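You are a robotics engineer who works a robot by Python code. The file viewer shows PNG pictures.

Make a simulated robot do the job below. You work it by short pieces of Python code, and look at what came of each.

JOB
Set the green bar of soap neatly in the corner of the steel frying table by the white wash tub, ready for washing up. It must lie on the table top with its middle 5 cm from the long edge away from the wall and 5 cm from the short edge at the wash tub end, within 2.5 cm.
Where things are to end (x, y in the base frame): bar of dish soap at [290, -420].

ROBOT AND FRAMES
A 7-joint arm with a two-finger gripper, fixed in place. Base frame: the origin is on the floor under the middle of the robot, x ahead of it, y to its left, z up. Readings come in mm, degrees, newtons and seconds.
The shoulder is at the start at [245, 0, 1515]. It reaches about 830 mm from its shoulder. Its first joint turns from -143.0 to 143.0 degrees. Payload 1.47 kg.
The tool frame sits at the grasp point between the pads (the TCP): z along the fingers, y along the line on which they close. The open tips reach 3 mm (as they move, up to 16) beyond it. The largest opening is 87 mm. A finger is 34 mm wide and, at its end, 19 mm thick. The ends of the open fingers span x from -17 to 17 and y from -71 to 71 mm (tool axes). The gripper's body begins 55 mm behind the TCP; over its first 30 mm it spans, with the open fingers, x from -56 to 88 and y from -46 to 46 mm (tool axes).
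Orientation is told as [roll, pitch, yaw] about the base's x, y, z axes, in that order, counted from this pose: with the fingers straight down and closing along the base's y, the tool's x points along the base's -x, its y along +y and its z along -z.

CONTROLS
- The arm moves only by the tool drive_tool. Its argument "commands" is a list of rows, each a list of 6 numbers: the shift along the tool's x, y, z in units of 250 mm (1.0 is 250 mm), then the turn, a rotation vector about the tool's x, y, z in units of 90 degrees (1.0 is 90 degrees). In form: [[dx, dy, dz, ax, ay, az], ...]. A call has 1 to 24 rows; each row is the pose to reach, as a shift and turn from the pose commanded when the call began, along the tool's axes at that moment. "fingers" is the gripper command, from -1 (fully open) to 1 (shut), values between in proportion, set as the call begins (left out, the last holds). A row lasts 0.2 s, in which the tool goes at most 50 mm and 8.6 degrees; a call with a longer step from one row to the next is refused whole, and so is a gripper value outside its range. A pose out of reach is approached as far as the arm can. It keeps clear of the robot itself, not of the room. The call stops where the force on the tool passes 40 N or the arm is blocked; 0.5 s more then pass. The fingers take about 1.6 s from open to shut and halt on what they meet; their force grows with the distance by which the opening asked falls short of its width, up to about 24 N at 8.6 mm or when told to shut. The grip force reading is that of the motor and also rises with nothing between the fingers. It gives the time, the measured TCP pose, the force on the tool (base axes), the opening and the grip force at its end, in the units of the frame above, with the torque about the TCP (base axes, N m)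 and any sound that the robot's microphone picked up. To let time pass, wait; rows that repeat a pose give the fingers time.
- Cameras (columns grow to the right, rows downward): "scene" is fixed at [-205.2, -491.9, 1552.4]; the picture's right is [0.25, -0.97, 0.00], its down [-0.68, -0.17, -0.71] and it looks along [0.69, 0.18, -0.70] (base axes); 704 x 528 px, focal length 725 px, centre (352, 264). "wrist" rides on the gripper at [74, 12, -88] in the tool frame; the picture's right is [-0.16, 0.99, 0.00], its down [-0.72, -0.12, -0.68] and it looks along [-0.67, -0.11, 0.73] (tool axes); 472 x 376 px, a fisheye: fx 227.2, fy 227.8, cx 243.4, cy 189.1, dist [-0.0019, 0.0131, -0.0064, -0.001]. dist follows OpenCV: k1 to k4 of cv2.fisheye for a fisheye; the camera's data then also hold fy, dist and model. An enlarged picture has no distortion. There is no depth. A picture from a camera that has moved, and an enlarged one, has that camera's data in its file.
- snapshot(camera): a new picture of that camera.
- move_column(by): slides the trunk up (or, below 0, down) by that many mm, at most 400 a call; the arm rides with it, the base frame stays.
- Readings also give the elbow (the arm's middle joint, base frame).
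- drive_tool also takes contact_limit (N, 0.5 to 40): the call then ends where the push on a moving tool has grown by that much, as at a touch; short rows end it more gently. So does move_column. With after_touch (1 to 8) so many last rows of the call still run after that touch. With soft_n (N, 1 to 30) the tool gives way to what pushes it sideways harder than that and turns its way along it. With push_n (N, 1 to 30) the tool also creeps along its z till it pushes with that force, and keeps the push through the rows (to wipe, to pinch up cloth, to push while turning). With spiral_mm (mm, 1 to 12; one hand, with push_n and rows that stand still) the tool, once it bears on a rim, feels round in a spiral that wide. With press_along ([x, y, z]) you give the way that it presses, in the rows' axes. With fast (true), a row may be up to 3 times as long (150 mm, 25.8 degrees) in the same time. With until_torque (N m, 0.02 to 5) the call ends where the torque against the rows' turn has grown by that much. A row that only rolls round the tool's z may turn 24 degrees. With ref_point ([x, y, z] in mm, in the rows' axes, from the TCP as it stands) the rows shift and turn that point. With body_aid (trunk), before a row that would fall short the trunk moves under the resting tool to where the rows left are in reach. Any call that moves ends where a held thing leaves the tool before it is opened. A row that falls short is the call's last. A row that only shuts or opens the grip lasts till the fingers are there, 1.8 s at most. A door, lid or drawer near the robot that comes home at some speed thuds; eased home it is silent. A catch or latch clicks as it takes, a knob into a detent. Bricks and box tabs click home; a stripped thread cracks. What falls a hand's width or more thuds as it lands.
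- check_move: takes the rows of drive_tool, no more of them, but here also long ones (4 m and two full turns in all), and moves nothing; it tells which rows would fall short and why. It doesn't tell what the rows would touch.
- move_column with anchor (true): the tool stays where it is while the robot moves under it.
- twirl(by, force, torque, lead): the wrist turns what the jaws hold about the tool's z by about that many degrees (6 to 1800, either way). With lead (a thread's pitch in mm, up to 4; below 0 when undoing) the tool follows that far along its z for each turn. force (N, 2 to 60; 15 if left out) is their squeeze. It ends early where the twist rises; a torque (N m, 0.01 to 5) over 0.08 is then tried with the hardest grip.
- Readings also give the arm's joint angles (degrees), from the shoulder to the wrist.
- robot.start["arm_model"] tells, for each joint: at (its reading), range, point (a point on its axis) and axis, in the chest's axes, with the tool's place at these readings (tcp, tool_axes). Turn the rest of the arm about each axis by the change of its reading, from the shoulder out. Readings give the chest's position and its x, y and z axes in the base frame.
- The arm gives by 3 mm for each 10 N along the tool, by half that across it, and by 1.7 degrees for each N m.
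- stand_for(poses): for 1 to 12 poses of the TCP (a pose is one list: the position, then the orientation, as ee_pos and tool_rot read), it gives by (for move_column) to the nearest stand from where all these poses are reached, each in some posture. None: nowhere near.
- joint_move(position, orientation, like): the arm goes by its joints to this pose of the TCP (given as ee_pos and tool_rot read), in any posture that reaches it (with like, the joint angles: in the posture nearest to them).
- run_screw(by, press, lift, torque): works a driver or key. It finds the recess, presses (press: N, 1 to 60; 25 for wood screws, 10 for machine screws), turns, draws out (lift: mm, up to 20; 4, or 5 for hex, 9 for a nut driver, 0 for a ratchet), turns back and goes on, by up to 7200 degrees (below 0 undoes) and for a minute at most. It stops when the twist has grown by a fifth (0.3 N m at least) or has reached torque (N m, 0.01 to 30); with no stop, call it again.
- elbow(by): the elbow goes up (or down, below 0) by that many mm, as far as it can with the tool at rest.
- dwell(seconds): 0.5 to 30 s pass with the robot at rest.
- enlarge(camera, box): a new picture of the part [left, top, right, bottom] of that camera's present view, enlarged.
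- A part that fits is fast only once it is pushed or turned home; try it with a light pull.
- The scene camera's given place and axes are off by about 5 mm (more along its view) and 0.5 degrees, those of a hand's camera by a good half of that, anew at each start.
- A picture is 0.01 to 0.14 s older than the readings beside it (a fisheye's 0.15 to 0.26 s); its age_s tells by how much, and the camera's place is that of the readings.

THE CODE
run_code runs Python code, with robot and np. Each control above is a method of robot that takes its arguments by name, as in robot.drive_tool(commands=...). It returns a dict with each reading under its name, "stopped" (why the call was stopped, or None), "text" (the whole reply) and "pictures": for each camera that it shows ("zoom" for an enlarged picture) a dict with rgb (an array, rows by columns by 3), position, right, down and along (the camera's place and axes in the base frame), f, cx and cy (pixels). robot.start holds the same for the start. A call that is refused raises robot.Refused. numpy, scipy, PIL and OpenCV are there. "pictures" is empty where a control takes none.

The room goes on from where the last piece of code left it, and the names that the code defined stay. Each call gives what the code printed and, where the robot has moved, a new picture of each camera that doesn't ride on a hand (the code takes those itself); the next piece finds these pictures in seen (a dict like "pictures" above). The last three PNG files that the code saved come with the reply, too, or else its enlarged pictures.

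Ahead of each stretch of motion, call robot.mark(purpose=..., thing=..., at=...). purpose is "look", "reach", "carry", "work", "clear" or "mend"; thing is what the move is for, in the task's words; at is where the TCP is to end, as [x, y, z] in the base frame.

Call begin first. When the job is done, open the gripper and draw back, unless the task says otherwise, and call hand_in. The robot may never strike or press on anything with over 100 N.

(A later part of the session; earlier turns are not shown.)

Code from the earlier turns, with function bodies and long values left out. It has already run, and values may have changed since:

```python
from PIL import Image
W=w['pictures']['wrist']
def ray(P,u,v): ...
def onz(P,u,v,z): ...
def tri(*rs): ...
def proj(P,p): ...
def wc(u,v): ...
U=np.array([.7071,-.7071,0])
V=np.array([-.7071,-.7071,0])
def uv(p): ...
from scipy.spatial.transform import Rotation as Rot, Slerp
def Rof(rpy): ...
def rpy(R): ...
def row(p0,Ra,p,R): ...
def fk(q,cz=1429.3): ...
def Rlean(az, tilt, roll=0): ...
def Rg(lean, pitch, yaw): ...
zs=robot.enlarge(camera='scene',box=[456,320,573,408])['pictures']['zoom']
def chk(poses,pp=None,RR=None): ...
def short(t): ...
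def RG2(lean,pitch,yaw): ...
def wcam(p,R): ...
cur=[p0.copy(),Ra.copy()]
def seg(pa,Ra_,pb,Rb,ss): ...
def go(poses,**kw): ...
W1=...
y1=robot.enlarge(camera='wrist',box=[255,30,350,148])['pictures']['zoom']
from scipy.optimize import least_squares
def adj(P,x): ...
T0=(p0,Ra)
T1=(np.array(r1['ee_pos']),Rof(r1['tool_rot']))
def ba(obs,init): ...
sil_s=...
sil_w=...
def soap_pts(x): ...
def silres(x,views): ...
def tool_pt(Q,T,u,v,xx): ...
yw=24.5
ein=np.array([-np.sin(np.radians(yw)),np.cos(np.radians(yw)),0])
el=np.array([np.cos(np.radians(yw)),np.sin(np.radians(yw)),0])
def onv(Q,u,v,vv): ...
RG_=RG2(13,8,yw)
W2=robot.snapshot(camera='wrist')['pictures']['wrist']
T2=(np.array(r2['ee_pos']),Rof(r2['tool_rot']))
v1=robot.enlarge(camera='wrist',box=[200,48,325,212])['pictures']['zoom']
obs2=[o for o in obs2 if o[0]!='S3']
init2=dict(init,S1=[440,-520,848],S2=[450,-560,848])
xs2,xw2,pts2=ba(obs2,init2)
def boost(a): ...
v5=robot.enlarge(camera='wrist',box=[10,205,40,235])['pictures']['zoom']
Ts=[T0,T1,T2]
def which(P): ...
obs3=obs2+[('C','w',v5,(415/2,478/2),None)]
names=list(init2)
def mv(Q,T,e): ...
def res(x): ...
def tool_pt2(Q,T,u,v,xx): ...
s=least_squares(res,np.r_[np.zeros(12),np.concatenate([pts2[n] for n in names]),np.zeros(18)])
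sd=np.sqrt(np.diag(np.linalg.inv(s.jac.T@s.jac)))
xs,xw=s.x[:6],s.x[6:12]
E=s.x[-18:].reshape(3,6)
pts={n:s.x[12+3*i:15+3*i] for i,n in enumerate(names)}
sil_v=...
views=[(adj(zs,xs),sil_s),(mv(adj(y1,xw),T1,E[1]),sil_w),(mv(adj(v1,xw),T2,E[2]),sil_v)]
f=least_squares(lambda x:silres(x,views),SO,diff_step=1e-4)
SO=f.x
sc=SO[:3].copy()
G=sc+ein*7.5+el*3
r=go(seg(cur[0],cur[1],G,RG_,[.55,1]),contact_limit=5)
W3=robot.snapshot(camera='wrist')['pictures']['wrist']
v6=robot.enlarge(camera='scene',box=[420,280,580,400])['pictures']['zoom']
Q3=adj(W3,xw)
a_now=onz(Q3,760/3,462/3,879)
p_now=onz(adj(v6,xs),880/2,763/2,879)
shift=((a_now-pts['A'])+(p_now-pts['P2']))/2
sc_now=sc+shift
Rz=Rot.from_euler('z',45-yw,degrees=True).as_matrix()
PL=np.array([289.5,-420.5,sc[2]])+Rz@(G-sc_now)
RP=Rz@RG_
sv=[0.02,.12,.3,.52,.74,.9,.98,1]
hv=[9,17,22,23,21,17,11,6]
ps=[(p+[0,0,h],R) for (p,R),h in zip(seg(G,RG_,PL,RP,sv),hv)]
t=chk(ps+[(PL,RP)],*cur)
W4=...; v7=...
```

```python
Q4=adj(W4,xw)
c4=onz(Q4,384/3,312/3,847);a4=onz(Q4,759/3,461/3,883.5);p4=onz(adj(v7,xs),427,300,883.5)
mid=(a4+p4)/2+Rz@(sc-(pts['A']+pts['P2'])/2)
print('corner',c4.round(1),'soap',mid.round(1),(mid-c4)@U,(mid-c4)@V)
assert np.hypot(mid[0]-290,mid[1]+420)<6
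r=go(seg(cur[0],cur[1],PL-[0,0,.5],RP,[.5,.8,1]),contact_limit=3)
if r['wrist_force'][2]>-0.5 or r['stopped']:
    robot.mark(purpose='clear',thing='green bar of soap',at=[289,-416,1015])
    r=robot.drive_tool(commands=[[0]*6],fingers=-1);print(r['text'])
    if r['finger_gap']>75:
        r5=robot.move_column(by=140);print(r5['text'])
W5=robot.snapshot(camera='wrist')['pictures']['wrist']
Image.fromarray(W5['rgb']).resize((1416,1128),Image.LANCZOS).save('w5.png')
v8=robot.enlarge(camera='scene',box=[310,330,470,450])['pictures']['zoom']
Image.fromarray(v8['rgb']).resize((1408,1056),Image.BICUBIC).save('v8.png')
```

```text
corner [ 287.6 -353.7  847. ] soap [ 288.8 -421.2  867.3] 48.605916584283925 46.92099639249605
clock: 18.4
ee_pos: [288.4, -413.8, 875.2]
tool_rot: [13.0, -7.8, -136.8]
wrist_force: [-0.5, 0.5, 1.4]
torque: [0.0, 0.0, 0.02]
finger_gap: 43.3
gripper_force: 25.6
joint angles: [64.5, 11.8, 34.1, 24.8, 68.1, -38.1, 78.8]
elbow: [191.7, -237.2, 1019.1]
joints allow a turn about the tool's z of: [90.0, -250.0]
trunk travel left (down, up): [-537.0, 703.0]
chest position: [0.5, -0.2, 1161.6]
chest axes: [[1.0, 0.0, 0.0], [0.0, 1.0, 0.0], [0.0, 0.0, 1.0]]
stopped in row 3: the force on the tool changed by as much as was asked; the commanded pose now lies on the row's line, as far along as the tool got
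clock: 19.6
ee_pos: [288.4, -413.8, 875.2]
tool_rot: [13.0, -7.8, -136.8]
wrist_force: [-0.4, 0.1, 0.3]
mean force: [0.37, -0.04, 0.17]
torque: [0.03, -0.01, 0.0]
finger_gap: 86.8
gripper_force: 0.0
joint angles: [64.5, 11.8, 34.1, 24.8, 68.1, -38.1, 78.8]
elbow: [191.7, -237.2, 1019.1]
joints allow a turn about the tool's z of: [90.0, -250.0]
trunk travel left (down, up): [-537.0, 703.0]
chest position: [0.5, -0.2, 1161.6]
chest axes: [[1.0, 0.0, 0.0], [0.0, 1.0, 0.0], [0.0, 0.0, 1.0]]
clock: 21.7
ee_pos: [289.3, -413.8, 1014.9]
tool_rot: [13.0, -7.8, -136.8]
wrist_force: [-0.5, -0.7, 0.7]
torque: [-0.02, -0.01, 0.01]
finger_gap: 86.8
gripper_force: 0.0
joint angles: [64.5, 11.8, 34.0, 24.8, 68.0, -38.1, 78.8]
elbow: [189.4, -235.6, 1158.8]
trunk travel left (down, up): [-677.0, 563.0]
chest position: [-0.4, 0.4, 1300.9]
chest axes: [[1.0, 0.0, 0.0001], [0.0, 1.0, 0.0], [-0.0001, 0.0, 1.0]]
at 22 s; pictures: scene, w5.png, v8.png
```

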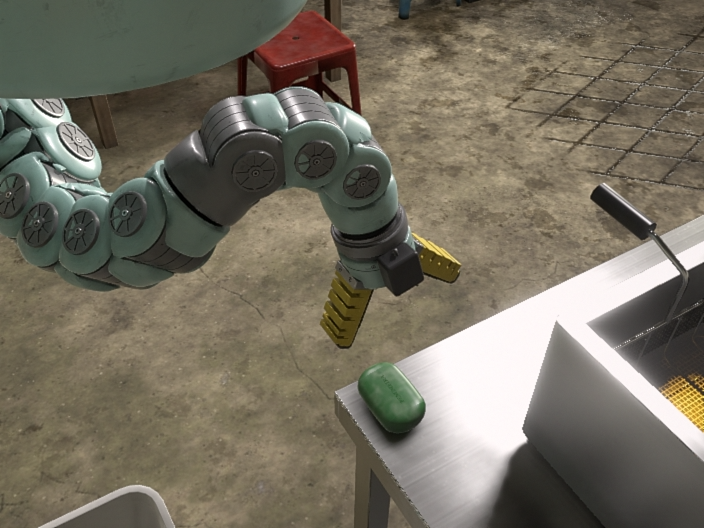

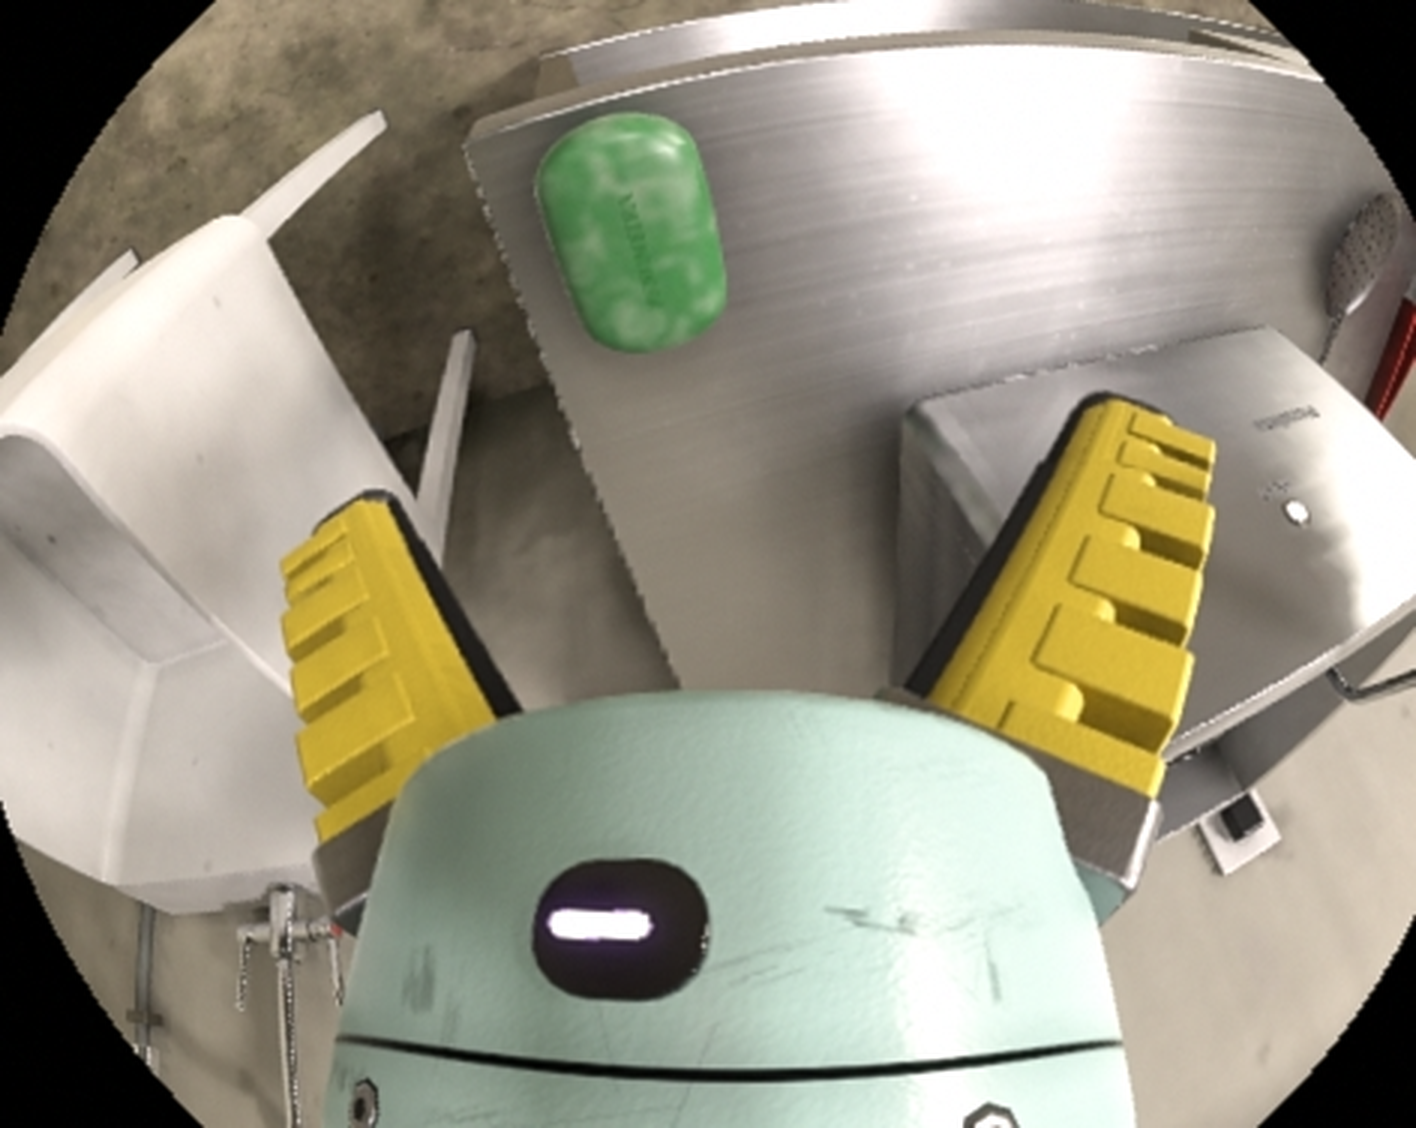

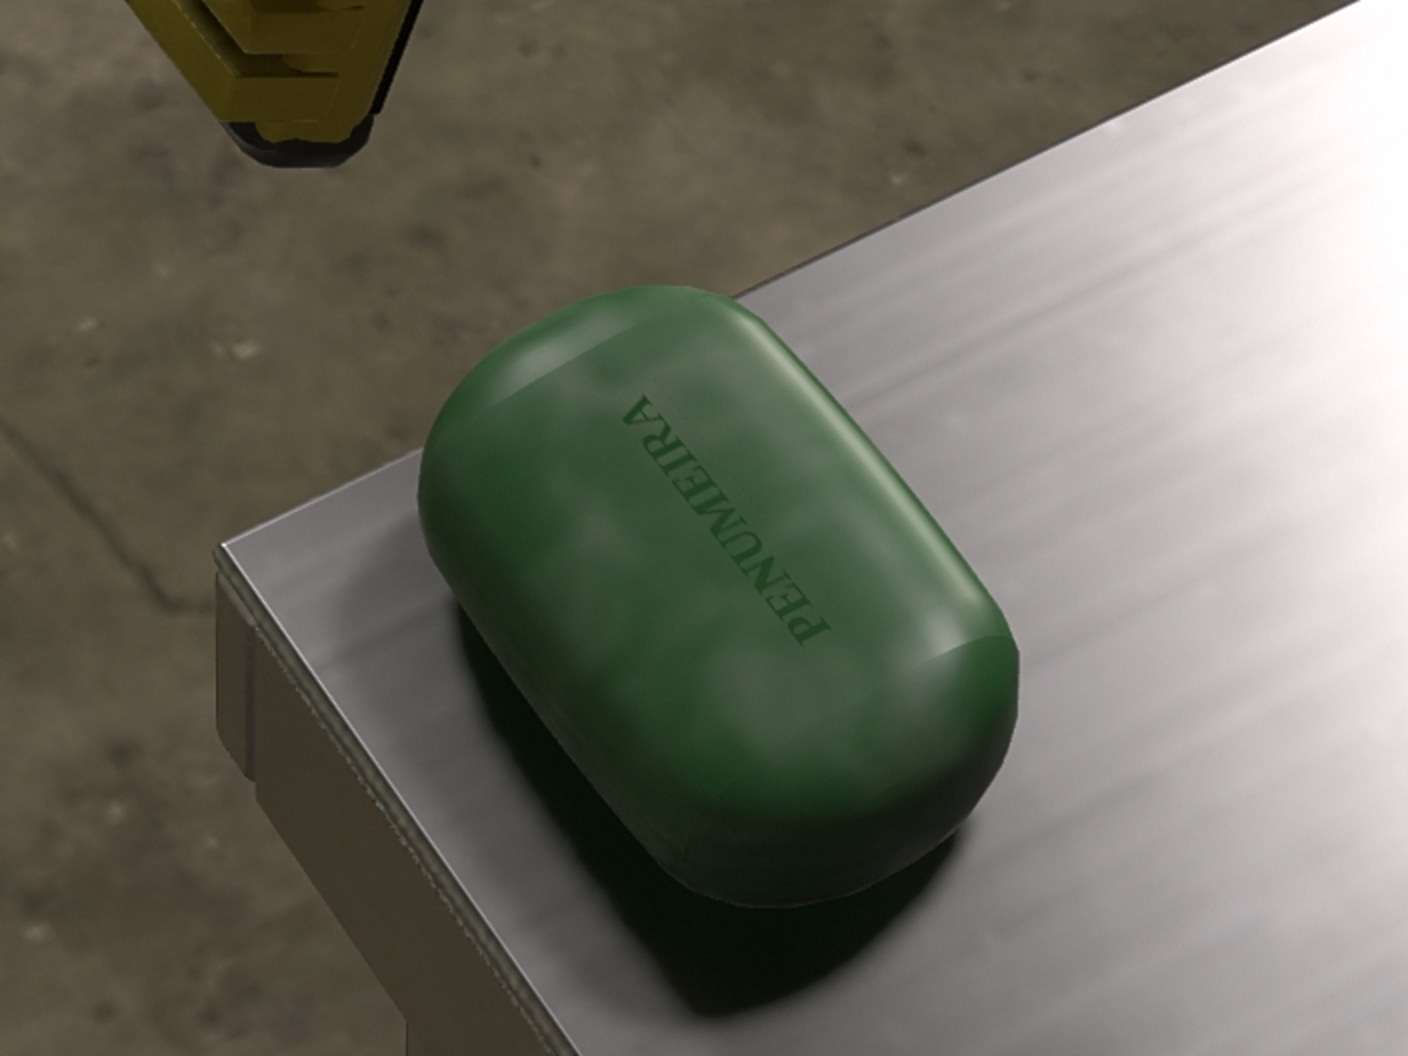

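```python
Qs=adj(v8,xs);Qw=adj(W5,xw)
for Q,c,a,b,k in((Qs,(222,544),(634,400),(817,637),2),(Qw,(465,148),(622,195),(652,300),3)):
    cc=onz(Q,c[0]/k,c[1]/k,847);A_=onz(Q,a[0]/k,a[1]/k,879);B_=onz(Q,b[0]/k,b[1]/k,879);m=(A_+B_)/2
    print(m.round(1),'from short edge',round((m-cc)@U,1),'from long edge',round((m-cc)@V,1),'yaw',np.degrees(np.arctan2(*(A_-B_)[[1,0]])).round(1))
```

```text
[ 285.4 -419.2  879. ] from short edge 46.6 from long edge 48.9 yaw 45.2
[ 286.7 -418.3  879. ] from short edge 46.4 from long edge 44.1 yaw 46.3
at 22 s; pictures: none, as the robot has not moved
```

Request:
hand_in()

```text
Handed in.
```

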